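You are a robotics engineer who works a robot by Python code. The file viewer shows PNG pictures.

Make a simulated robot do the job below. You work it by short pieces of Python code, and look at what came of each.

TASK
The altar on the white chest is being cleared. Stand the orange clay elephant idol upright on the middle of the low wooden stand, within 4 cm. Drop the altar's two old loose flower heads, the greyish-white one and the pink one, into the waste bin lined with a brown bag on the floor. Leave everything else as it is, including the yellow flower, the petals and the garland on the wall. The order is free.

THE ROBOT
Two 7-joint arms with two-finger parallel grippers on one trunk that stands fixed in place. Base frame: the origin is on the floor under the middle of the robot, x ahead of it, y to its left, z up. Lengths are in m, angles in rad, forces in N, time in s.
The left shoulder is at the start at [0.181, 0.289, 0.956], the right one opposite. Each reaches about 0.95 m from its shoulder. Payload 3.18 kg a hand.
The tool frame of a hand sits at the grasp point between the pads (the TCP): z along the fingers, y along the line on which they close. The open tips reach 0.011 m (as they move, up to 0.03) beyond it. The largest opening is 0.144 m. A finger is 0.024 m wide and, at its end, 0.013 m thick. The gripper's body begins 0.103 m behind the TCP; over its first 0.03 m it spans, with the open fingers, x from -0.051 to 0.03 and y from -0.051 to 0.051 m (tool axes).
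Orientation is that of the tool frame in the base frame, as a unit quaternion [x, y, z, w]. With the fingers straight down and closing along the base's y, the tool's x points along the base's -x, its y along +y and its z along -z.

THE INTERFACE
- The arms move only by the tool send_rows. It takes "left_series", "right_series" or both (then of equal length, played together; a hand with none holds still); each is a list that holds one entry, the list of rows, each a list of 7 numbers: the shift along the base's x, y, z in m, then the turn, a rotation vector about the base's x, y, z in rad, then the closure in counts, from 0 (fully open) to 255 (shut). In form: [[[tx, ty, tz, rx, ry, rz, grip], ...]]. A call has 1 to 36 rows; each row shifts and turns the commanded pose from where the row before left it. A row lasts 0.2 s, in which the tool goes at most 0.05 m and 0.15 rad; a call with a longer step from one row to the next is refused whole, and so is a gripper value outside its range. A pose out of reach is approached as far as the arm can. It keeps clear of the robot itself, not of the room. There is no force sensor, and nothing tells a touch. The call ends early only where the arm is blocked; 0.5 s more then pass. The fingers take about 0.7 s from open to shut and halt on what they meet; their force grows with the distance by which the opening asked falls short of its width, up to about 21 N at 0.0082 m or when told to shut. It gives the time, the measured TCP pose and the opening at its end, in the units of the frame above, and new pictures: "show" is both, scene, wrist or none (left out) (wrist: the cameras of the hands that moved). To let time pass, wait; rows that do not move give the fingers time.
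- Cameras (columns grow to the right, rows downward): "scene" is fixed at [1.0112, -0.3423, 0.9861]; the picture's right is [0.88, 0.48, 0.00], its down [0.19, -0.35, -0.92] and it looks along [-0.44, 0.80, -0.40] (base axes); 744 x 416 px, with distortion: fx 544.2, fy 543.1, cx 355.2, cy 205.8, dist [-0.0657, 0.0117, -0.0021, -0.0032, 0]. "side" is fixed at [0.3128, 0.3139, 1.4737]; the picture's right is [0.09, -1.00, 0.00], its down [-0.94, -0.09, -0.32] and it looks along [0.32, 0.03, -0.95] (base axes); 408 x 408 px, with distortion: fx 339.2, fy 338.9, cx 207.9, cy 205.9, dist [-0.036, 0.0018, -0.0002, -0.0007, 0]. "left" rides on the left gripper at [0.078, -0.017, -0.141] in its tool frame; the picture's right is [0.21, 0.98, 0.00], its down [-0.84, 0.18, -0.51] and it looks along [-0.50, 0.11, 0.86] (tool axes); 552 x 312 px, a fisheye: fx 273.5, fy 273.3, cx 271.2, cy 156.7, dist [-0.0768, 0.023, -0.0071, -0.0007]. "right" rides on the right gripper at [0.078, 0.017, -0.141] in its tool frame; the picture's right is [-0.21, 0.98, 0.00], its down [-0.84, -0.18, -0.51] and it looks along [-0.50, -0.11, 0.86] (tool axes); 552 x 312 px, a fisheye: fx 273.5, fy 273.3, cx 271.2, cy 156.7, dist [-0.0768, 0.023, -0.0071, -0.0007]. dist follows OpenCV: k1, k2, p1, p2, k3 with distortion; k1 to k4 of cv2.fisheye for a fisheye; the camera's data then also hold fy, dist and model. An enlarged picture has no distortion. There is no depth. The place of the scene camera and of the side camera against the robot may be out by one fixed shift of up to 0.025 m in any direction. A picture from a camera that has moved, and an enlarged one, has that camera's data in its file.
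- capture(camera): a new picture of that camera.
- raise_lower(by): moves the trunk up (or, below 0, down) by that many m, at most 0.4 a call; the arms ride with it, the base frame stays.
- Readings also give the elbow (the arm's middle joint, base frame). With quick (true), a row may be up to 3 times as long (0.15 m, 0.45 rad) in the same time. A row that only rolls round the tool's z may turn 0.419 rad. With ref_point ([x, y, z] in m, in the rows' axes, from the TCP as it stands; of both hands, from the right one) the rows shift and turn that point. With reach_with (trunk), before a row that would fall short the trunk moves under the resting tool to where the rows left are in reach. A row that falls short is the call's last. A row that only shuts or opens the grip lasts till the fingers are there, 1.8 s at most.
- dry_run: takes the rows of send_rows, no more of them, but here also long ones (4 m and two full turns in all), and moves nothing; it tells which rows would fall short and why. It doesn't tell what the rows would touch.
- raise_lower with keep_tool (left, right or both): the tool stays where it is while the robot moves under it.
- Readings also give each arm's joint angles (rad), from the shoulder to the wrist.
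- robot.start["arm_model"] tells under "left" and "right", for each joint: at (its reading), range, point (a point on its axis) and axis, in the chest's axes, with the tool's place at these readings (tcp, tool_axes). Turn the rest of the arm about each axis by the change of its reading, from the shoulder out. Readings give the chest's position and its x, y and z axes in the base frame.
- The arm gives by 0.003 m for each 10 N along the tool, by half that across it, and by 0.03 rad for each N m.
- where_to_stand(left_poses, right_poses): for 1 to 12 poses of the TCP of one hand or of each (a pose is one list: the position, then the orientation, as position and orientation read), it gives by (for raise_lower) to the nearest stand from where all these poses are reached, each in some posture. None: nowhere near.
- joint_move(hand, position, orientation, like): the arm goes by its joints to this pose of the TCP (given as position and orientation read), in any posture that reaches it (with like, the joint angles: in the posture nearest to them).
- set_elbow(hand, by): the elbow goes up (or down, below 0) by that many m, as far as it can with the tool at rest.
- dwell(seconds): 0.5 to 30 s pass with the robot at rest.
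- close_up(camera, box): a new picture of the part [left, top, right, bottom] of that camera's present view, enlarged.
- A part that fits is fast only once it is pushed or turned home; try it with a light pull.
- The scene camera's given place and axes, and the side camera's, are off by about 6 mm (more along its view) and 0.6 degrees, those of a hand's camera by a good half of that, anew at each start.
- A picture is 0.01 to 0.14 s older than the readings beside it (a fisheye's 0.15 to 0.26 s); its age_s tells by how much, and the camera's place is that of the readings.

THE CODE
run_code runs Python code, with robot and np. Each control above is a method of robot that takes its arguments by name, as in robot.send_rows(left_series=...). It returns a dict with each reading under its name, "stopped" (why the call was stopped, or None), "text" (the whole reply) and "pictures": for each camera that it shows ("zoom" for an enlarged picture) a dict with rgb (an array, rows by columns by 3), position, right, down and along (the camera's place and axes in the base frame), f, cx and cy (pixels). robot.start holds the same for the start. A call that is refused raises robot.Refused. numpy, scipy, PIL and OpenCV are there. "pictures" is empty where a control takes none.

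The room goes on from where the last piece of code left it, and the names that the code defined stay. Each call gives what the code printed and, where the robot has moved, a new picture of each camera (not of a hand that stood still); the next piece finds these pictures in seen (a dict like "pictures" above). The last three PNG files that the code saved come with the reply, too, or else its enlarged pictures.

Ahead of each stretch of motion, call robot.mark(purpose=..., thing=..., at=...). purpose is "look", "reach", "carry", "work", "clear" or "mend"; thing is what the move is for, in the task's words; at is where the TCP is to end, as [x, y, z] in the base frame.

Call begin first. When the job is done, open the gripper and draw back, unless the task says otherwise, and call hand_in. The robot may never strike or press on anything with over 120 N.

Request:
begin()

```text
The code runs in /workdir/runs/start0.
time_s: 0.0
left_position: [0.4728, 0.5049, 0.8283]
left_orientation: [0.0, 1.0, 0.0, 0.0]
left_grip_width: 0.1438
left_joint angles: [1.143, 1.885, -0.25, 2.168, 2.543, -1.923, 1.114]
left_elbow: [0.1636, 0.637, 1.0621]
right_position: [0.5723, 0.0049, 0.788]
right_orientation: [0.0, 1.0, -0.001, 0.001]
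right_grip_width: 0.1435
right_joint angles: [2.569, 0.195, -1.665, 1.758, -1.85, 1.791, -2.164]
right_elbow: [0.5292, -0.3294, 1.0611]
trunk travel left (down, up): [-0.05, 0.319]
chest position: [0.1649, -0.0002, 0.9689]
chest axes: [[0.7634, 0.0, -0.6459], [0.0, 1.0, 0.0], [0.6459, 0.0, 0.7634]]
at 0 s; pictures: scene, right, left, side
```

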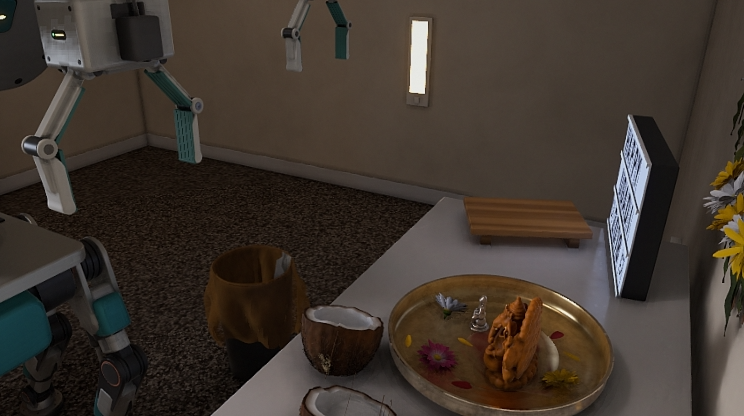

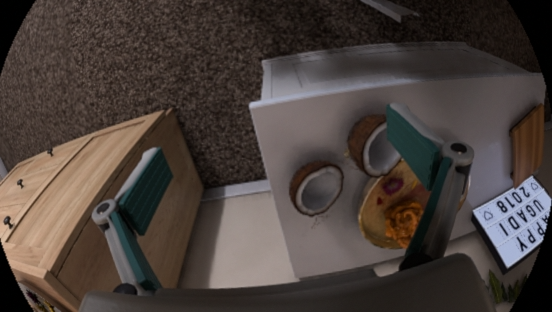

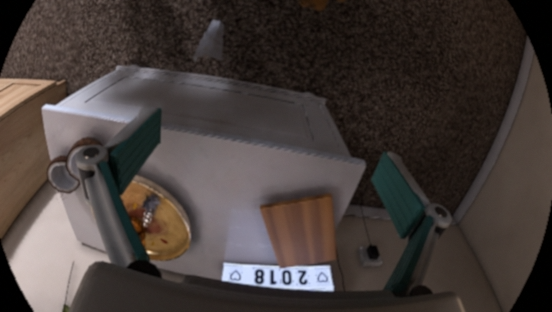

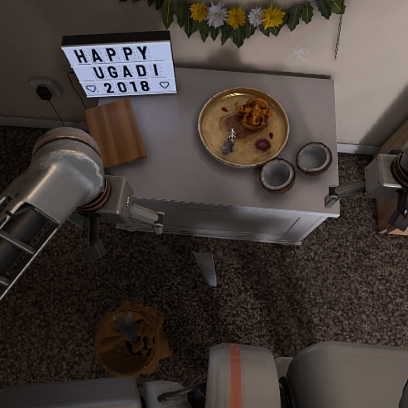

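```python
import json, pickle
from PIL import Image
print(robot.start.keys())
print(robot.start['arm_model'])
for k,p in robot.start['pictures'].items():
    print(k,{a:(b if a!='rgb' else b.shape) for a,b in p.items()})
Z={}
def zoom(name,cam,box):
    r=robot.close_up(camera=cam,box=box)
    p=r['pictures']['zoom']; Z[name]=p
    Image.fromarray(p['rgb']).save(name+'.png')
    print(name,{a:(b if a!='rgb' else b.shape) for a,b in p.items()})
    return p
zoom('sc_plate','scene',[400,265,620,415])
zoom('sd_plate','side',[190,80,300,180])
zoom('sd_stand','side',[60,80,170,180])
```

```text
dict_keys(['stopped', 'text', 'time_s', 'left_position', 'left_orientation', 'left_grip_width', 'left_joint angles', 'left_elbow', 'right_position', 'right_orientation', 'right_grip_width', 'right_joint angles', 'right_elbow', 'trunk travel left (down, up)', 'chest position', 'chest axes', 'pictures', 'arm_model'])
{'left': {'at': [1.14389, 1.88461, -0.25045, 2.1684, 2.54347, -1.9237, 1.11404], 'range': [[-1.15192, 2.96706], [-0.40143, 2.56563], [-2.56563, 2.56563], [0.03491, 2.51327], [-2.86234, 2.86234], [-2.86234, 2.86234], [-3.00197, 3.00197]], 'point': [[0.02, 0.2156, 0.0], [0.02, 0.2886, 0.0], [-0.0107, 0.3924, 0.014], [-0.063, 0.6372, 0.0711], [0.0123, 0.6124, 0.1501], [0.1647, 0.5045, 0.2818], [0.2002, 0.5046, 0.2398]], 'axis': [[0.0, -1.0, 0.0], [0.4141, 0.0, 0.9102], [0.281, -0.9512, -0.1278], [0.7361, 0.2991, -0.6072], [-0.6671, 0.472, -0.5763], [-0.9161, -0.3823, -0.1205], [-0.6462, -0.0003, 0.7632]], 'slides': [False, False, False, False, False, False, False], 'tcp': [0.3269, 0.5046, 0.0903], 'tool_axes': [[-0.7632, -0.0003, -0.6462], [-0.0004, 1.0, 0.0001], [0.6462, 0.0003, -0.7632]]}, 'right': {'at': [2.56878, 0.19635, -1.66522, 1.75702, -1.84987, 1.79123, -2.16508], 'range':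 [[-1.15192, 2.96706], [-0.40143, 2.56563], [-2.56563, 2.56563], [0.03491, 2.51327], [-2.86234, 2.86234], [-2.86234, 2.86234], [-3.00197, 3.00197]], 'point': [[0.02, -0.2156, 0.0], [0.02, -0.2886, 0.0], [0.0781, -0.3099, 0.09], [0.2193, -0.329, 0.3035], [0.2456, -0.2223, 0.3249], [0.2645, 0.0052, 0.3152], [0.3, 0.0052, 0.2732]], 'axis': [[0.0, -1.0, 0.0], [0.8404, 0.0, -0.5419], [0.5315, -0.195, 0.8243], [-0.8267, 0.0925, 0.555], [0.0829, 0.9957, -0.0426], [-0.2246, 0.4849, -0.8452], [0.646, 0.0001, -0.7634]], 'slides': [False, False, False, False, False, False, False], 'tcp': [0.4266, 0.0052, 0.1236], 'tool_axes': [[-0.7634, 0.0001, -0.646], [0.0, 1.0, 0.0001], [0.646, 0.0001, -0.7634]]}}
scene {'position': array([ 1.0112, -0.3423,  0.9861]), 'right': array([0.8762, 0.482 , 0.    ]), 'down': array([ 0.1916, -0.3483, -0.9176]), 'along': array([-0.4423,  0.804 , -0.3975]), 'f': 544.2, 'cx': 355.2, 'cy': 205.8, 'fy': 543.1, 'dist': array([-0.0657,  0.0117, -0.0021, -0.0032,  0.    ]), 'model': 'radial', 'age_s': 0.093, 'rgb': (416, 744, 3)}
right {'position': array([0.4926, 0.0221, 0.9298]), 'right': array([ 2.097e-01,  9.778e-01, -1.000e-04]), 'down': array([ 0.8418, -0.1804,  0.5087]), 'along': array([ 0.4973, -0.1068, -0.8609]), 'f': 273.5, 'cx': 271.2, 'cy': 156.7, 'fy': 273.3, 'dist': array([-0.0768,  0.023 , -0.0071, -0.0007]), 'model': 'fisheye', 'age_s': 0.198, 'rgb': (312, 552, 3)}
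left {'position': array([0.3945, 0.4882, 0.9692]), 'right': array([-2.097e-01,  9.777e-01,  8.000e-04]), 'down': array([0.8424, 0.1803, 0.5078]), 'along': array([ 0.4963,  0.1071, -0.8615]), 'f': 273.5, 'cx': 271.2, 'cy': 156.7, 'fy': 273.3, 'dist': array([-0.0768,  0.023 , -0.0071, -0.0007]), 'model': 'fisheye', 'age_s': 0.156, 'rgb': (312, 552, 3)}
side {'position': array([0.3128, 0.3139, 1.4737]), 'right': array([ 0.0921, -0.9957,  0.    ]), 'down': array([-0.9432, -0.0873, -0.3205]), 'along': array([ 0.3192,  0.0295, -0.9472]), 'f': 339.2, 'cx': 207.9, 'cy': 205.9, 'fy': 338.9, 'dist': array([-0.036 ,  0.0018, -0.0002, -0.0007,  0.    ]), 'model': 'radial', 'age_s': 0.094, 'rgb': (408, 408, 3)}
sc_plate {'position': array([ 1.0112, -0.3423,  0.9861]), 'right': array([0.8762, 0.482 , 0.    ]), 'down': array([ 0.1916, -0.3483, -0.9176]), 'along': array([-0.4423,  0.804 , -0.3975]), 'f': 1444.3, 'cx': -51.0, 'cy': -158.0, 'age_s': 0.093, 'rgb': (417, 744, 3)}
sd_plate {'position': array([0.3128, 0.3139, 1.4737]), 'right': array([ 0.0921, -0.9957,  0.    ]), 'down': array([-0.9432, -0.0873, -0.3205]), 'along': array([ 0.3192,  0.0295, -0.9472]), 'f': 1249.0, 'cx': 66.0, 'cy': 485.4, 'age_s': 0.094, 'rgb': (408, 408, 3)}
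sd_stand {'position': array([0.3128, 0.3139, 1.4737]), 'right': array([ 0.0921, -0.9957,  0.    ]), 'down': array([-0.9432, -0.0873, -0.3205]), 'along': array([ 0.3192,  0.0295, -0.9472]), 'f': 1240.6, 'cx': 546.6, 'cy': 484.3, 'age_s': 0.094, 'rgb': (408, 408, 3)}
at 0 s; pictures: sc_plate.png, sd_plate.png, sd_stand.png
```

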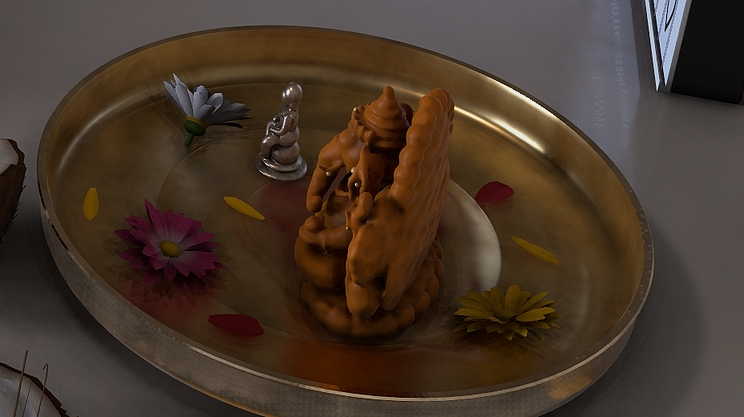

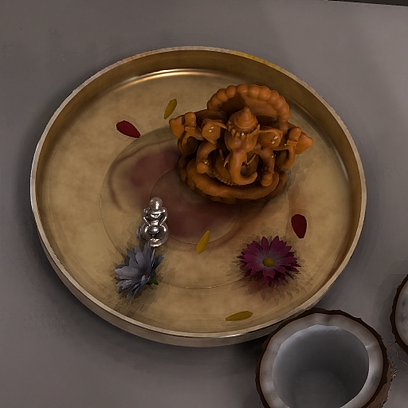

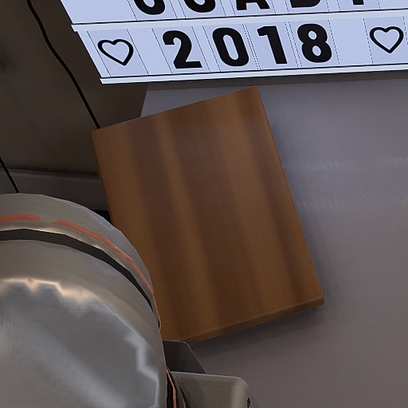

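```python
zoom('sc_idol','scene',[460,280,580,400])
zoom('sd_idol','side',[225,85,285,145])
zoom('sc_stand','scene',[440,160,620,260])
```

```text
sc_idol {'position': array([ 1.0112, -0.3423,  0.9861]), 'right': array([0.8762, 0.482 , 0.    ]), 'down': array([ 0.1916, -0.3483, -0.9176]), 'along': array([-0.4423,  0.804 , -0.3975]), 'f': 1816.7, 'cx': -189.5, 'cy': -250.0, 'age_s': 0.093, 'rgb': (417, 744, 3)}
sd_idol {'position': array([0.3128, 0.3139, 1.4737]), 'right': array([ 0.0921, -0.9957,  0.    ]), 'down': array([-0.9432, -0.0873, -0.3205]), 'along': array([ 0.3192,  0.0295, -0.9472]), 'f': 2279.0, 'cx': -114.5, 'cy': 818.1, 'age_s': 0.094, 'rgb': (408, 408, 3)}
sc_stand {'position': array([ 1.0112, -0.3423,  0.9861]), 'right': array([0.8762, 0.482 , 0.    ]), 'down': array([ 0.1916, -0.3483, -0.9176]), 'along': array([-0.4423,  0.804 , -0.3975]), 'f': 2182.1, 'cx': -341.2, 'cy': 189.8, 'age_s': 0.093, 'rgb': (417, 744, 3)}
at 0 s; pictures: sc_idol.png, sd_idol.png, sc_stand.png
```

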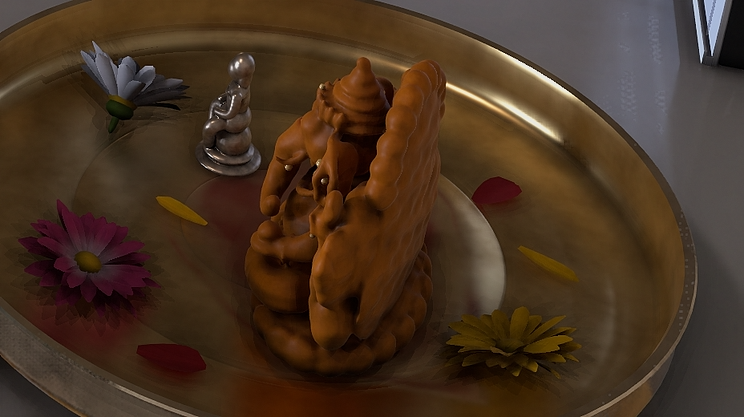

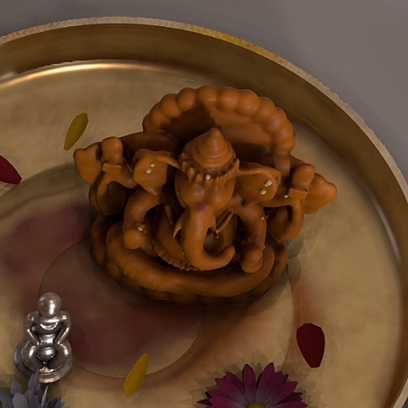

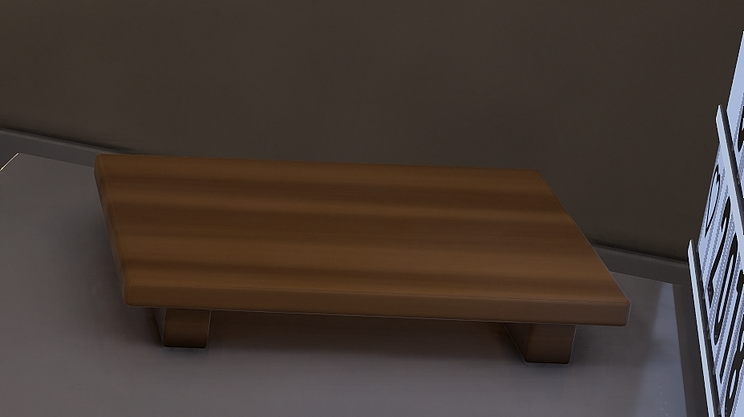

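```python
zoom('sc_bin','scene',[170,220,350,390])
zoom('sd_bin','side',[80,280,190,390])
zoom('sd_fl','side',[215,115,280,170])
```

```text
sc_bin {'position': array([ 1.0112, -0.3423,  0.9861]), 'right': array([0.8762, 0.482 , 0.    ]), 'down': array([ 0.1916, -0.3483, -0.9176]), 'along': array([-0.4423,  0.804 , -0.3975]), 'f': 1309.1, 'cx': 603.4, 'cy': -34.3, 'age_s': 0.093, 'rgb': (417, 744, 3)}
sd_bin {'position': array([0.3128, 0.3139, 1.4737]), 'right': array([ 0.0921, -0.9957,  0.    ]), 'down': array([-0.9432, -0.0873, -0.3205]), 'along': array([ 0.3192,  0.0295, -0.9472]), 'f': 1225.8, 'cx': 470.9, 'cy': -268.6, 'age_s': 0.094, 'rgb': (408, 408, 3)}
sd_fl {'position': array([0.3128, 0.3139, 1.4737]), 'right': array([ 0.0921, -0.9957,  0.    ]), 'down': array([-0.9432, -0.0873, -0.3205]), 'along': array([ 0.3192,  0.0295, -0.9472]), 'f': 2118.0, 'cx': -44.6, 'cy': 601.5, 'age_s': 0.094, 'rgb': (408, 408, 3)}
at 0 s; pictures: sc_bin.png, sd_bin.png, sd_fl.png
```

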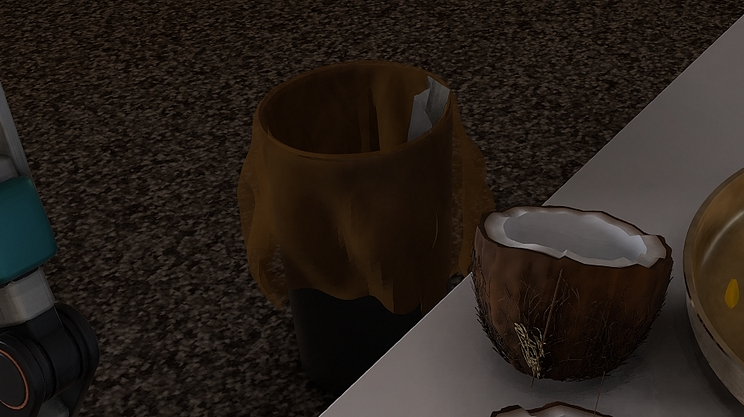

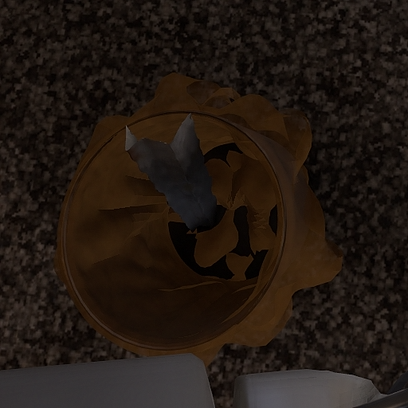

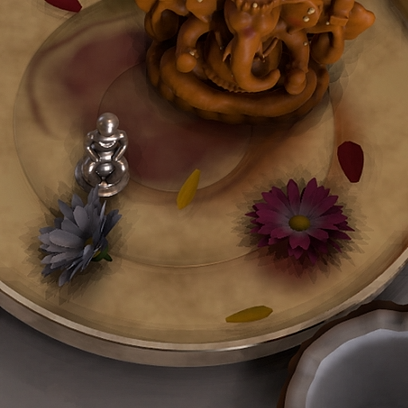

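```python
zoom('sc_fl','scene',[405,280,505,380])
zoom('r_plate','right',[340,140,480,260])
zoom('l_plate','left',[100,160,220,280])
```

```text
sc_fl {'position': array([ 1.0112, -0.3423,  0.9861]), 'right': array([0.8762, 0.482 , 0.    ]), 'down': array([ 0.1916, -0.3483, -0.9176]), 'along': array([-0.4423,  0.804 , -0.3975]), 'f': 2207.0, 'cx': -38.5, 'cy': -302.6, 'age_s': 0.093, 'rgb': (417, 744, 3)}
r_plate {'position': array([0.4926, 0.0221, 0.9298]), 'right': array([ 2.097e-01,  9.778e-01, -1.000e-04]), 'down': array([ 0.8418, -0.1804,  0.5087]), 'along': array([ 0.4973, -0.1068, -0.8609]), 'f': 638.5, 'cx': -165.5, 'cy': 124.6, 'age_s': 0.198, 'rgb': (552, 552, 3)}
l_plate {'position': array([0.3945, 0.4882, 0.9692]), 'right': array([-2.097e-01,  9.777e-01,  8.000e-04]), 'down': array([0.8424, 0.1803, 0.5078]), 'along': array([ 0.4963,  0.1071, -0.8615]), 'f': 843.3, 'cx': 712.0, 'cy': 14.0, 'age_s': 0.156, 'rgb': (552, 552, 3)}
at 0 s; pictures: sc_fl.png, r_plate.png, l_plate.png
```

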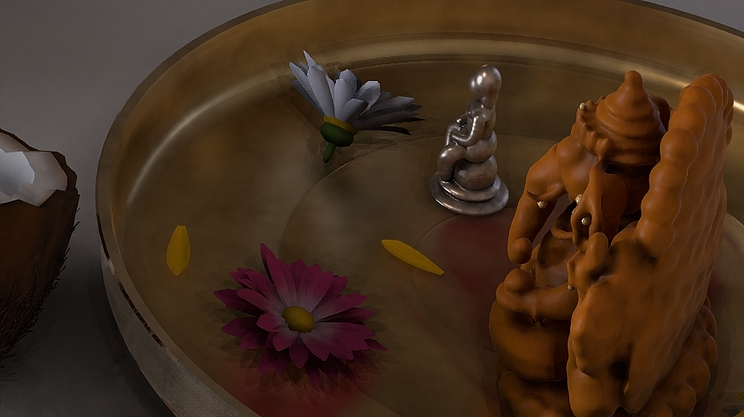

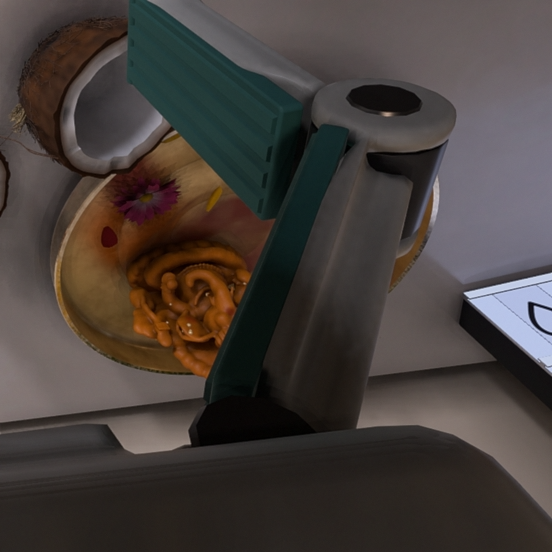

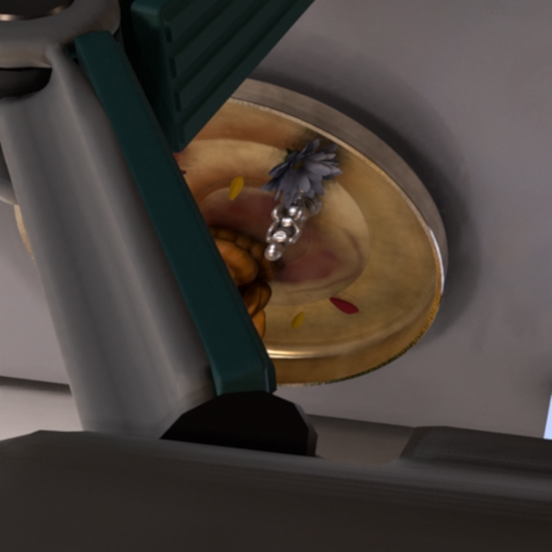

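```python
import cv2
from scipy.spatial.transform import Rotation as Rot
from scipy.optimize import least_squares
for k,p in robot.start['pictures'].items(): Z[k+'0']=p
def ray(p,u,v):
    fx=p['f']; fy=p.get('fy',fx)
    K=np.array([[fx,0,p['cx']],[0,fy,p['cy']],[0,0,1]])
    pt=np.array([[[u,v]]],float)
    if p.get('model')=='fisheye': x,y=cv2.fisheye.undistortPoints(pt,K,np.array(p['dist'],float))[0,0]
    elif p.get('model')=='radial': x,y=cv2.undistortPoints(pt,K,np.array(p['dist'],float))[0,0]
    else: x,y=(u-p['cx'])/fx,(v-p['cy'])/fy
    d=x*np.array(p['right'])+y*np.array(p['down'])+np.array(p['along'])
    return np.array(p['position'],float),d/np.linalg.norm(d)
def tri(rays):
    A=np.zeros((3,3));b=np.zeros(3)
    for o,d in rays:
        M=np.eye(3)-np.outer(d,d);A+=M;b+=M@o
    X=np.linalg.solve(A,b)
    return X,[float(np.linalg.norm(np.cross(X-o,d))) for o,d in rays]
F={
'ypA':[('sc_fl',413,257),('sd_fl',188,188),('r_plate',215,198),('l_plate',236,187)],
'rpA':[('sc_plate',236,324),('sd_fl',350,161),('r_plate',109,237)],
'rpB':[('sc_plate',494,192),('sd_plate',128,129),('l_plate',344,306)],
'ypB':[('sc_plate',535,250),('sd_plate',170,108),('l_plate',298,320)],
'ypC':[('sc_fl',178,250),('sd_fl',249,314)],
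'pink':[('sc_fl',298,318),('sd_fl',299,222),('r_plate',153,189)],
'silverhead':[('sc_fl',486,80),('sd_fl',107,124),('l_plate',273,252)],
'idoltip':[('sc_idol',364,59),('sd_idol',215,130)],
'standNR':[('sc_stand',124,288),('sd_stand',324,298)],
'standFR':[('sc_stand',630,300),('sd_stand',257,86)],
'standFL':[('sc_stand',541,170),('sd_stand',91,131)],
}
np.set_printoptions(precision=4,suppress=True)
for k,v in F.items():
    X,e=tri([ray(Z[n],u,w) for n,u,w in v]); print(k,X,np.round(e,4))
zoom('l_stand','left',[245,140,385,290])
zoom('r_stand','right',[440,60,552,230])
zoom('sc_hands','scene',[0,0,380,230])
```

```text
ypA [0.856  0.2492 0.528 ] [0.0007 0.0054 0.003  0.0022]
rpA [0.8793 0.1675 0.5291] [0.001  0.0043 0.0037]
rpB [0.9639 0.3211 0.5288] [0.0013 0.0034 0.0032]
ypB [0.9895 0.2855 0.5276] [0.0014 0.0037 0.0033]
ypC [0.7897 0.212  0.5328] [0.0022 0.0022]
pink [0.8355 0.1955 0.5353] [0.0011 0.0079 0.008 ]
silverhead [0.8634 0.2926 0.5733] [0.0013 0.0033 0.0031]
idoltip [0.9211 0.2265 0.6339] [0.0012 0.0012]
standNR [0.7674 0.5402 0.5521] [0.0008 0.0008]
standFR [0.9687 0.6306 0.5537] [0.0014 0.0014]
standFL [0.9103 0.7664 0.554 ] [0.002 0.002]
l_stand {'position': array([0.3945, 0.4882, 0.9692]), 'right': array([-0.2097,  0.9777,  0.0008]), 'down': array([0.8424, 0.1803, 0.5078]), 'along': array([ 0.4963,  0.1071, -0.8615]), 'f': 840.0, 'cx': 108.8, 'cy': 55.2, 'age_s': 0.156, 'rgb': (552, 552, 3)}
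r_stand {'position': array([0.4926, 0.0221, 0.9298]), 'right': array([ 0.2097,  0.9778, -0.0001]), 'down': array([ 0.8418, -0.1804,  0.5087]), 'along': array([ 0.4973, -0.1068, -0.8609]), 'f': 128.7, 'cx': 275.8, 'cy': 275.8, 'age_s': 0.198, 'rgb': (552, 552, 3)}
sc_hands {'position': array([ 1.0112, -0.3423,  0.9861]), 'right': array([0.8762, 0.482 , 0.    ]), 'down': array([ 0.1916, -0.3483, -0.9176]), 'along': array([-0.4423,  0.804 , -0.3975]), 'f': 956.9, 'cx': 670.5, 'cy': 372.2, 'age_s': 0.093, 'rgb': (417, 744, 3)}
at 0 s; pictures: l_stand.png, r_stand.png, sc_hands.png
```

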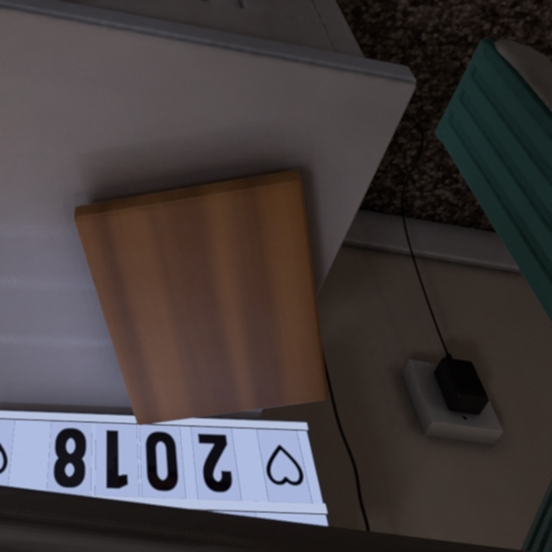

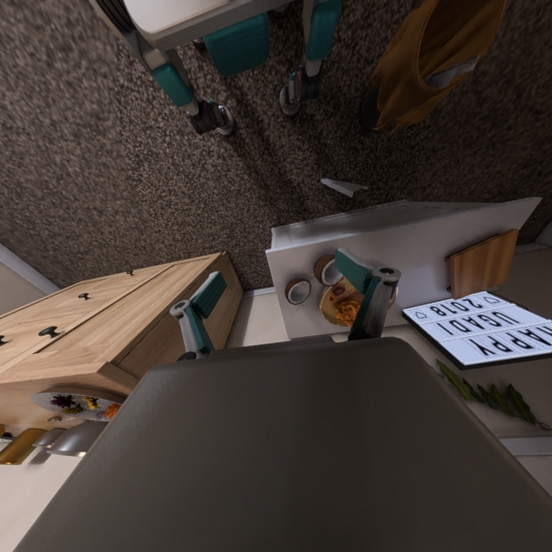

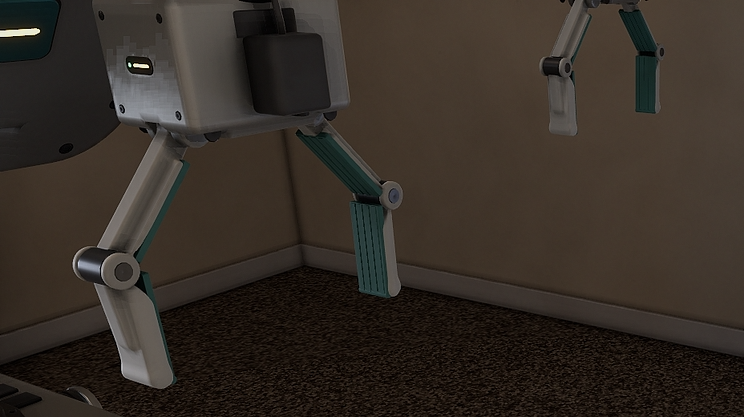

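```python
F['standNR'].append(('l_stand',76,217))
F['standFR'].append(('l_stand',139,424))
F['standFL'].append(('l_stand',327,400))
F['standNL']=[('sc_stand',98,155),('l_stand',302,179)]
zoom('sd_rh','side',[310,160,390,230])
zoom('sd_lh','side',[110,180,190,260])
zoom('sc_corner','scene',[400,170,500,240])
```

```text
sd_rh {'position': array([0.3128, 0.3139, 1.4737]), 'right': array([ 0.0921, -0.9957,  0.    ]), 'down': array([-0.9432, -0.0873, -0.3205]), 'along': array([ 0.3192,  0.0295, -0.9472]), 'f': 1690.6, 'cx': -510.9, 'cy': 258.9, 'age_s': 0.094, 'rgb': (408, 408, 3)}
sd_lh {'position': array([0.3128, 0.3139, 1.4737]), 'right': array([ 0.0921, -0.9957,  0.    ]), 'down': array([-0.9432, -0.0873, -0.3205]), 'along': array([ 0.3192,  0.0295, -0.9472]), 'f': 1722.3, 'cx': 498.6, 'cy': 131.9, 'age_s': 0.094, 'rgb': (408, 408, 3)}
sc_corner {'position': array([ 1.0112, -0.3423,  0.9861]), 'right': array([0.8762, 0.482 , 0.    ]), 'down': array([ 0.1916, -0.3483, -0.9176]), 'along': array([-0.4423,  0.804 , -0.3975]), 'f': 3213.4, 'cx': -191.6, 'cy': 212.5, 'age_s': 0.093, 'rgb': (417, 744, 3)}
at 0 s; pictures: sd_rh.png, sd_lh.png, sc_corner.png
```

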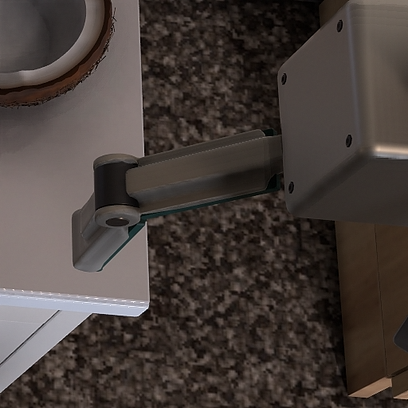

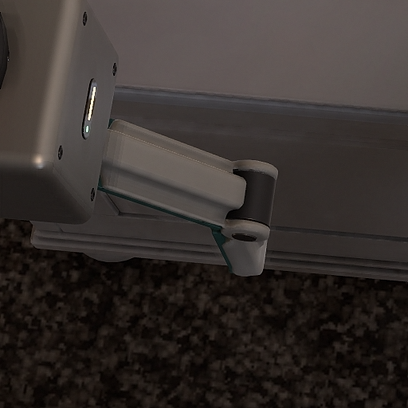

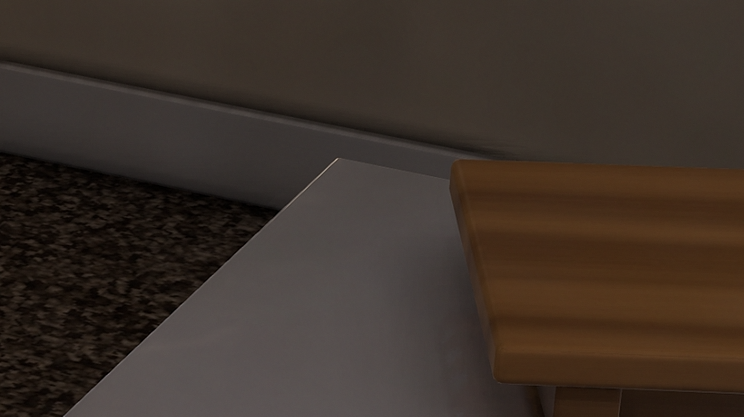

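```python
F['chestNL']=[('sc_corner',337,158),('l_stand',416,81)]
F['chestNR']=[('sd_rh',149,306),('right0',250,106),('left0',42,109)]
KN=[('sc_hands',374.5,295,[0.5723,0.0767,0.777]),('sc_hands',645.5,112.5,[0.4728,0.5768,0.8173]),
    ('sc_hands',143,383,[0.5723,-0.0669-0.012,0.778]),('sc_hands',562,134,[0.4728,0.433-0.012,0.818]),
    ('sd_rh',100,271,[0.5603,0.0767,0.777]),('sd_lh',232,273,[0.4608,0.433,0.8173])]
def camof(n):
    if n.startswith('sc'): return 0
    if n.startswith('sd') or n.startswith('side'): return 1
    if n.startswith('l'): return 2
    return 3
def cray(n,u,v,C):
    o,d=ray(Z[n],u,v); c=C[camof(n)]
    if camof(n)>=2:
        # hand camera: correction given in camera axes
        p=Z[n]; M=np.array([p['right'],p['down'],p['along']]).T
        return o+M@c[:3], Rot.from_rotvec(M@c[3:]).apply(d)
    return o+c[:3],Rot.from_rotvec(c[3:]).apply(d)
def BA(F,KN):
    names=list(F)
    X0=np.array([tri([ray(Z[n],u,w) for n,u,w in F[k]])[0] for k in names])
    def res(x):
        C=x[:24].reshape(4,6); s=x[24:27]; X=x[27:].reshape(-1,3); r=[]
        for k,P in zip(names,X):
            for n,u,v in F[k]:
                o,d=cray(n,u,v,C); w=P-o; w/=np.linalg.norm(w)
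                sg=0.0012 if camof(n)<2 else 0.002
                if n.endswith('0'): sg=0.005
                r+=list((w-d)/sg)
        for n,u,v,P in KN:
            o,d=cray(n,u,v,C); w=np.array(P)-o; w/=np.linalg.norm(w); r+=list((w-d)/0.0025)
        for i in (0,1): r+=list((C[i,:3]-s)/0.005)+list(C[i,3:]/0.007)
        for i in (2,3): r+=list(C[i,:3]/0.0025)+list(C[i,3:]/0.004)
        r+=list(s/0.013)
        return np.array(r)
    sol=least_squares(res,np.r_[np.zeros(27),X0.ravel()],loss='soft_l1',f_scale=2)
    C=sol.x[:24].reshape(4,6); X=dict(zip(names,sol.x[27:].reshape(-1,3)))
    print('cost',sol.cost,'\n',C,sol.x[24:27])
    for k in names:
        print(k,X[k],[round(float(np.linalg.norm(np.cross(X[k]-cray(n,u,v,C)[0],cray(n,u,v,C)[1]))),4) for n,u,v in F[k]])
    for n,u,v,P in KN:
        o,d=cray(n,u,v,C); print(n,round(float(np.linalg.norm(np.cross(np.array(P)-o,d))),4))
    return C,X
C,X=BA(F,KN)
```

```text
cost 16.374198749525434 
 [[-0.0014  0.0138 -0.0123 -0.0012 -0.0051  0.0072]
 [-0.0034  0.0026 -0.0075  0.0002  0.0008 -0.0008]
 [-0.0005 -0.0004  0.0012  0.0006 -0.0001  0.0032]
 [-0.0011  0.0013  0.0018 -0.001  -0.0021 -0.0008]] [-0.0022  0.0074 -0.0092]
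ypA [0.8555 0.2487 0.5243] [0.0, 0.0008, 0.0012, 0.001]
rpA [0.8787 0.1679 0.5251] [0.0002, 0.0016, 0.0013]
rpB [0.9603 0.3214 0.5253] [0.0001, 0.0003, 0.0003]
ypB [0.9854 0.2861 0.5246] [0.0001, 0.0004, 0.0003]
ypC [0.7878 0.2154 0.5238] [0.0001, 0.0002]
pink [0.8358 0.1967 0.5292] [0.0003, 0.0035, 0.0027]
silverhead [0.8614 0.293  0.5683] [0.0002, 0.0008, 0.0008]
idoltip [0.9181 0.2291 0.6258] [0.0001, 0.0001]
standNR [0.7648 0.544  0.5421] [0.0018, 0.0005, 0.0015]
standFR [0.9638 0.633  0.5452] [0.0005, 0.0006, 0.0006]
standFL [0.9053 0.7685 0.5451] [0.0004, 0.0005, 0.0002]
standNL [0.7041 0.6812 0.5433] [0.0002, 0.0001]
chestNL [0.6386 0.7445 0.5073] [0.0012, 0.0007]
chestNR [ 0.6386 -0.0467  0.5055] [0.0, 0.0014, 0.0042]
sc_hands 0.0007
sc_hands 0.0004
sc_hands 0.0003
sc_hands 0.001
sd_rh 0.0009
sd_lh 0.0011
at 0 s; pictures: none, as the robot has not moved
```

```python
def T(*obs):
    X,e=tri([cray(n,u,v,C) for n,u,v in obs]); return np.round(X,4),np.round(e,4)
def onz(n,u,v,z):
    o,d=cray(n,u,v,C); return np.round(o+d*(z-o[2])/d[2],4)
def proj(n,P):
    p=Z[n]; c=C[camof(n)]; M=np.array([p['right'],p['down'],p['along']]).T
    if camof(n)>=2: o=p['position']+M@c[:3]; R=Rot.from_rotvec(M@c[3:]).as_matrix()@M
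    else: o=p['position']+c[:3]; R=Rot.from_rotvec(c[3:]).as_matrix()@M
    q=(np.atleast_2d(P)-o)@R
    K=np.array([[p['f'],0,p['cx']],[0,p.get('fy',p['f']),p['cy']],[0,0,1]])
    if p.get('model')=='fisheye': return cv2.fisheye.projectPoints(q.reshape(-1,1,3),np.zeros(3),np.zeros(3),K,np.array(p['dist'],float))[0].reshape(-1,2)
    return cv2.projectPoints(q.reshape(-1,1,3),np.zeros(3),np.zeros(3),K,np.array(p.get('dist',np.zeros(5)),float))[0].reshape(-1,2)
def up(n,s=2,g=0.7):
    im=(255*(Z[n]['rgb']/255.)**g).astype(np.uint8)
    return cv2.resize(im,None,fx=s,fy=s,interpolation=cv2.INTER_CUBIC)
zoom('sc_idol2','scene',[465,290,565,395])
zoom('sd_idol2','side',[225,85,285,145])
zoom('r_idol','right',[372,190,436,254])
Image.fromarray(up('sc_idol2')).save('a.png');Image.fromarray(up('sd_idol2',2.5)).save('b.png');Image.fromarray(up('r_idol',1.6)).save('c.png')
```

```text
sc_idol2 {'position': array([ 1.0112, -0.3423,  0.9861]), 'right': array([0.8762, 0.482 , 0.    ]), 'down': array([ 0.1916, -0.3483, -0.9176]), 'along': array([-0.4423,  0.804 , -0.3975]), 'f': 2077.9, 'cx': -249.8, 'cy': -324.6, 'age_s': 0.093, 'rgb': (417, 744, 3)}
sd_idol2 {'position': array([0.3128, 0.3139, 1.4737]), 'right': array([ 0.0921, -0.9957,  0.    ]), 'down': array([-0.9432, -0.0873, -0.3205]), 'along': array([ 0.3192,  0.0295, -0.9472]), 'f': 2279.0, 'cx': -114.5, 'cy': 818.1, 'age_s': 0.094, 'rgb': (408, 408, 3)}
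r_idol {'position': array([0.4926, 0.0221, 0.9298]), 'right': array([ 0.2097,  0.9778, -0.0001]), 'down': array([ 0.8418, -0.1804,  0.5087]), 'along': array([ 0.4973, -0.1068, -0.8609]), 'f': 1491.1, 'cx': -586.4, 'cy': -157.4, 'age_s': 0.198, 'rgb': (552, 552, 3)}
at 0 s; pictures: a.png, b.png, c.png
```

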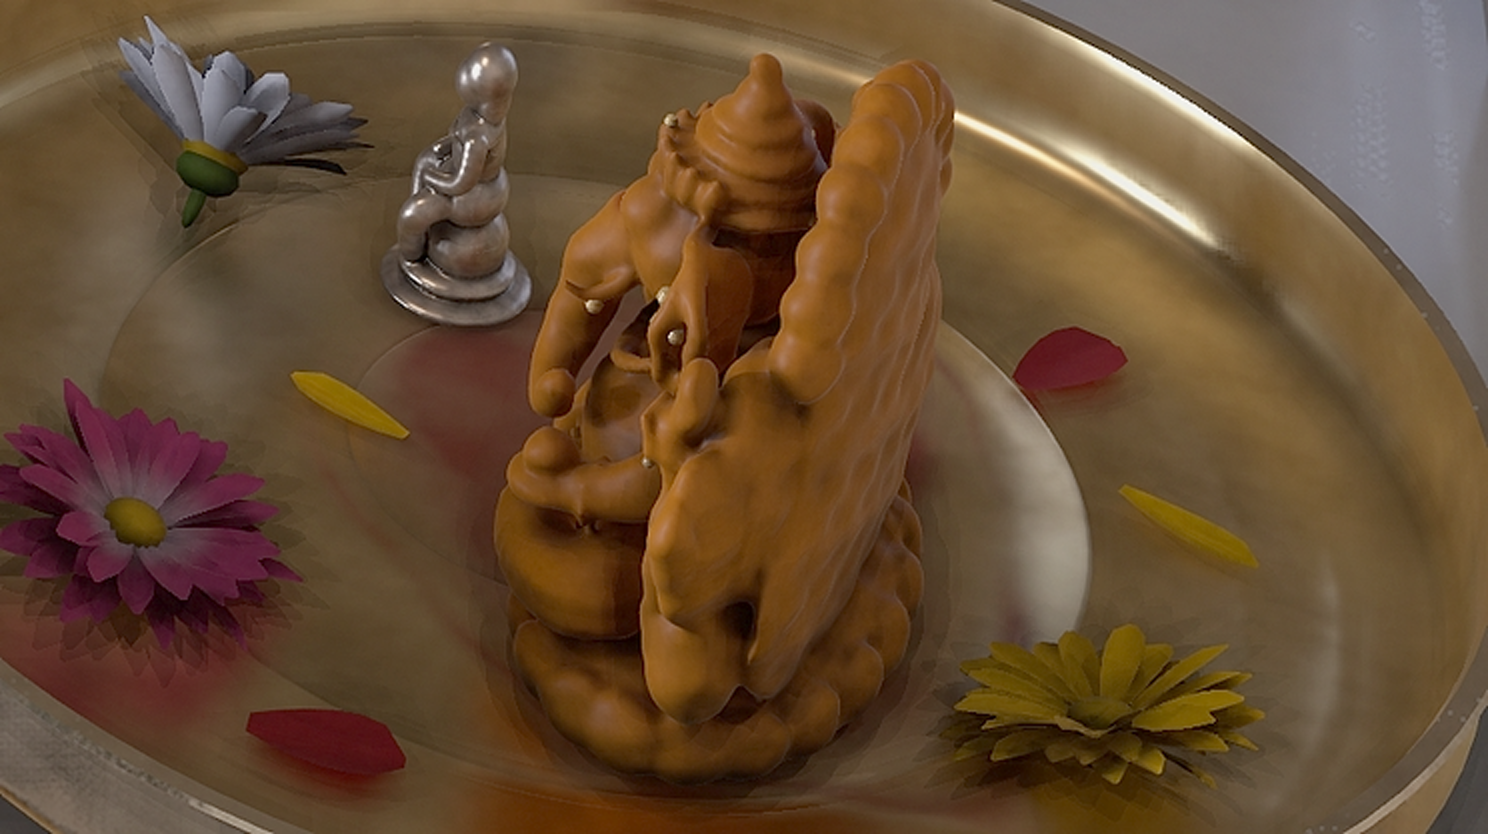

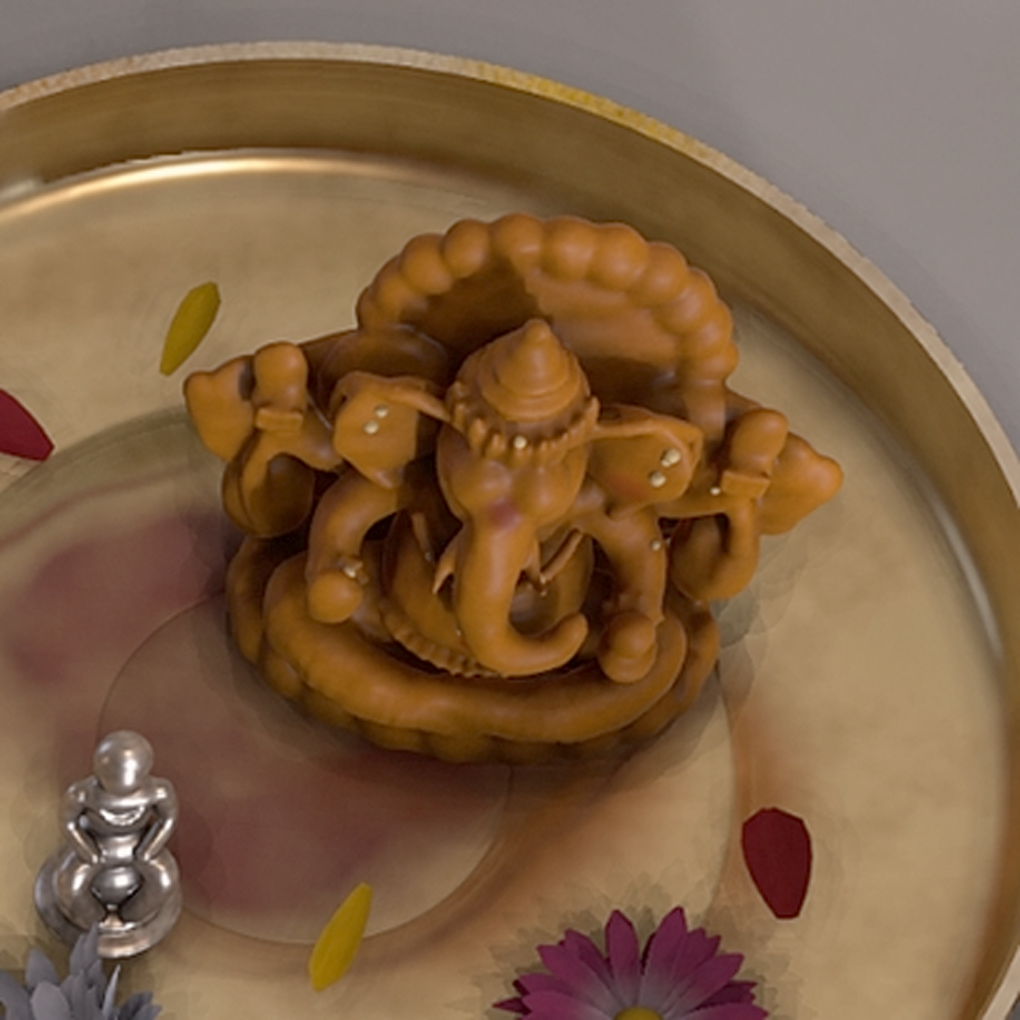

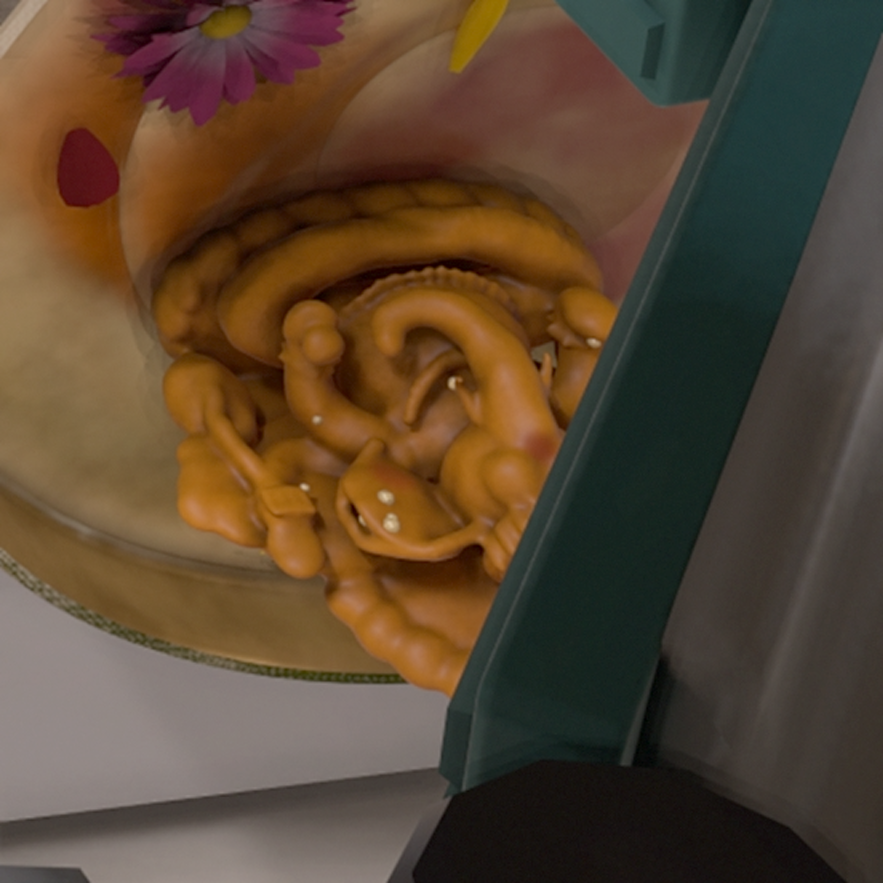

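```python
def I(a=None,b=None,c=None):
    o=[]
    if a: o.append(('sc_idol2',a[0]/2,a[1]/2))
    if b: o.append(('sd_idol2',b[0]/2.5,b[1]/2.5))
    if c: o.append(('r_idol',c[0]/1.6,c[1]/1.6))
    return T(*o)
print('tip',I((765,57),(538,325)))
print('crown pearl',I((670,121),(520,442)))
print('ear pearl',I((663,295),(671,457),(391,522)))
print('trunk end',I((552,390),(572,630),(390,335)))
print('hand ball',I((550,450),(630,640),(320,342)))
print('upper hand',I((697,375),(762,428),(297,555)))
print('wing tip R',I((672,540),(835,475),(188,505)))
print('cushion R',I((690,670),(715,560),(200,390)))
print('halo top',I((905,70),(570,228)))
print('halo R bead',I((812,325),(712,355),(358,605)))
print('wing L', onz('sd_idol2',187/2.5,390/2.5,0.567))
for uv in [(228,590),(245,655),(300,715),(390,750),(500,763),(620,755),(690,705),(718,650)]: print('base sd',onz('sd_idol2',uv[0]/2.5,uv[1]/2.5,0.529))
for uv in [(510,620),(520,690),(580,750),(680,782),(780,765),(870,700),(918,620),(920,530)]: print('base sc',onz('sc_idol2',uv[0]/2,uv[1]/2,0.528))
print('halo L', onz('sd_idol2',360/2.5,310/2.5,0.603),'halo R',onz('sd_idol2',738/2.5,355/2.5,0.603))
print('yellow fl',onz('sc_idol2',1100/2,712/2,0.533))
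print('white calyx',T(('sc_fl',337,133),('sd_fl',92,252)), 'stem',T(('sc_fl',326,162),('sd_fl',112,260)))
print('silver base',onz('sc_fl',470,192,0.526),onz('sd_fl',103,175,0.526))
zoom('sd_w','side',[214,128,246,160]);zoom('sc_w','scene',[425,283,500,335]);zoom('l_w','left',[132,180,175,228])
Image.fromarray(up('sd_w',2.5)).save('a.png');Image.fromarray(up('sc_w',2)).save('b.png');Image.fromarray(up('l_w',1.6)).save('c.png')
```

```text
tip (array([0.918 , 0.2291, 0.6259]), array([0.0002, 0.0002]))
crown pearl (array([0.9053, 0.2295, 0.6099]), array([0.0001, 0.0001]))
ear pearl (array([0.9134, 0.2003, 0.599 ]), array([0.0003, 0.0015, 0.0016]))
trunk end (array([0.8967, 0.213 , 0.5672]), array([0.0005, 0.001 , 0.0011]))
hand ball (array([0.8992, 0.2017, 0.5637]), array([0.0006, 0.002 , 0.0019]))
upper hand (array([0.9221, 0.1842, 0.5976]), array([0.001 , 0.0017, 0.0019]))
wing tip R (array([0.9247, 0.1688, 0.5804]), array([0.0006, 0.0007, 0.001 ]))
cushion R (array([0.9278, 0.1845, 0.5469]), array([0.0003, 0.0013, 0.0014]))
halo top (array([0.9369, 0.2256, 0.6308]), array([0.0018, 0.0018]))
halo R bead (array([0.934 , 0.1948, 0.6027]), array([0.0025, 0.0021, 0.0021]))
wing L [0.9409 0.2869 0.567 ]
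base sd [0.9239 0.275  0.529 ]
base sd [0.91   0.2709 0.529 ]
base sd [0.8979 0.2598 0.529 ]
base sd [0.892  0.2425 0.529 ]
base sd [0.8911 0.2218 0.529 ]
base sd [0.8948 0.1994 0.529 ]
base sd [0.9068 0.1867 0.529 ]
base sd [0.9192 0.1819 0.529 ]
base sc [0.8961 0.2045 0.528 ]
base sc [0.9021 0.1897 0.528 ]
base sc [0.9138 0.1813 0.528 ]
base sc [0.9288 0.182  0.528 ]
base sc [0.941 0.193 0.528]
base sc [0.9497 0.2141 0.528 ]
base sc [0.9523 0.2363 0.528 ]
base sc [0.9479 0.2585 0.528 ]
halo L [0.935  0.2585 0.603 ] halo R [0.9318 0.1911 0.603 ]
yellow fl [0.9814 0.2225 0.533 ]
white calyx (array([0.8121, 0.295 , 0.5292]), array([0., 0.])) stem (array([0.812 , 0.2848, 0.5233]), array([0.0003, 0.0003]))
silver base [0.8615 0.2892 0.526 ] [0.8575 0.2925 0.526 ]
sd_w {'position': array([0.3128, 0.3139, 1.4737]), 'right': array([ 0.0921, -0.9957,  0.    ]), 'down': array([-0.9432, -0.0873, -0.3205]), 'along': array([ 0.3192,  0.0295, -0.9472]), 'f': 4296.8, 'cx': -77.2, 'cy': 990.2, 'age_s': 0.094, 'rgb': (408, 408, 3)}
sc_w {'position': array([ 1.0112, -0.3423,  0.9861]), 'right': array([0.8762, 0.482 , 0.    ]), 'down': array([ 0.1916, -0.3483, -0.9176]), 'along': array([-0.4423,  0.804 , -0.3975]), 'f': 4249.0, 'cx': -474.7, 'cy': -606.8, 'age_s': 0.093, 'rgb': (417, 744, 3)}
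l_w {'position': array([0.3945, 0.4882, 0.9692]), 'right': array([-0.2097,  0.9777,  0.0008]), 'down': array([0.8424, 0.1803, 0.5078]), 'along': array([ 0.4963,  0.1071, -0.8615]), 'f': 2059.2, 'cx': 1266.3, 'cy': -129.0, 'age_s': 0.156, 'rgb': (552, 552, 3)}
at 0 s; pictures: a.png, b.png, c.png
```

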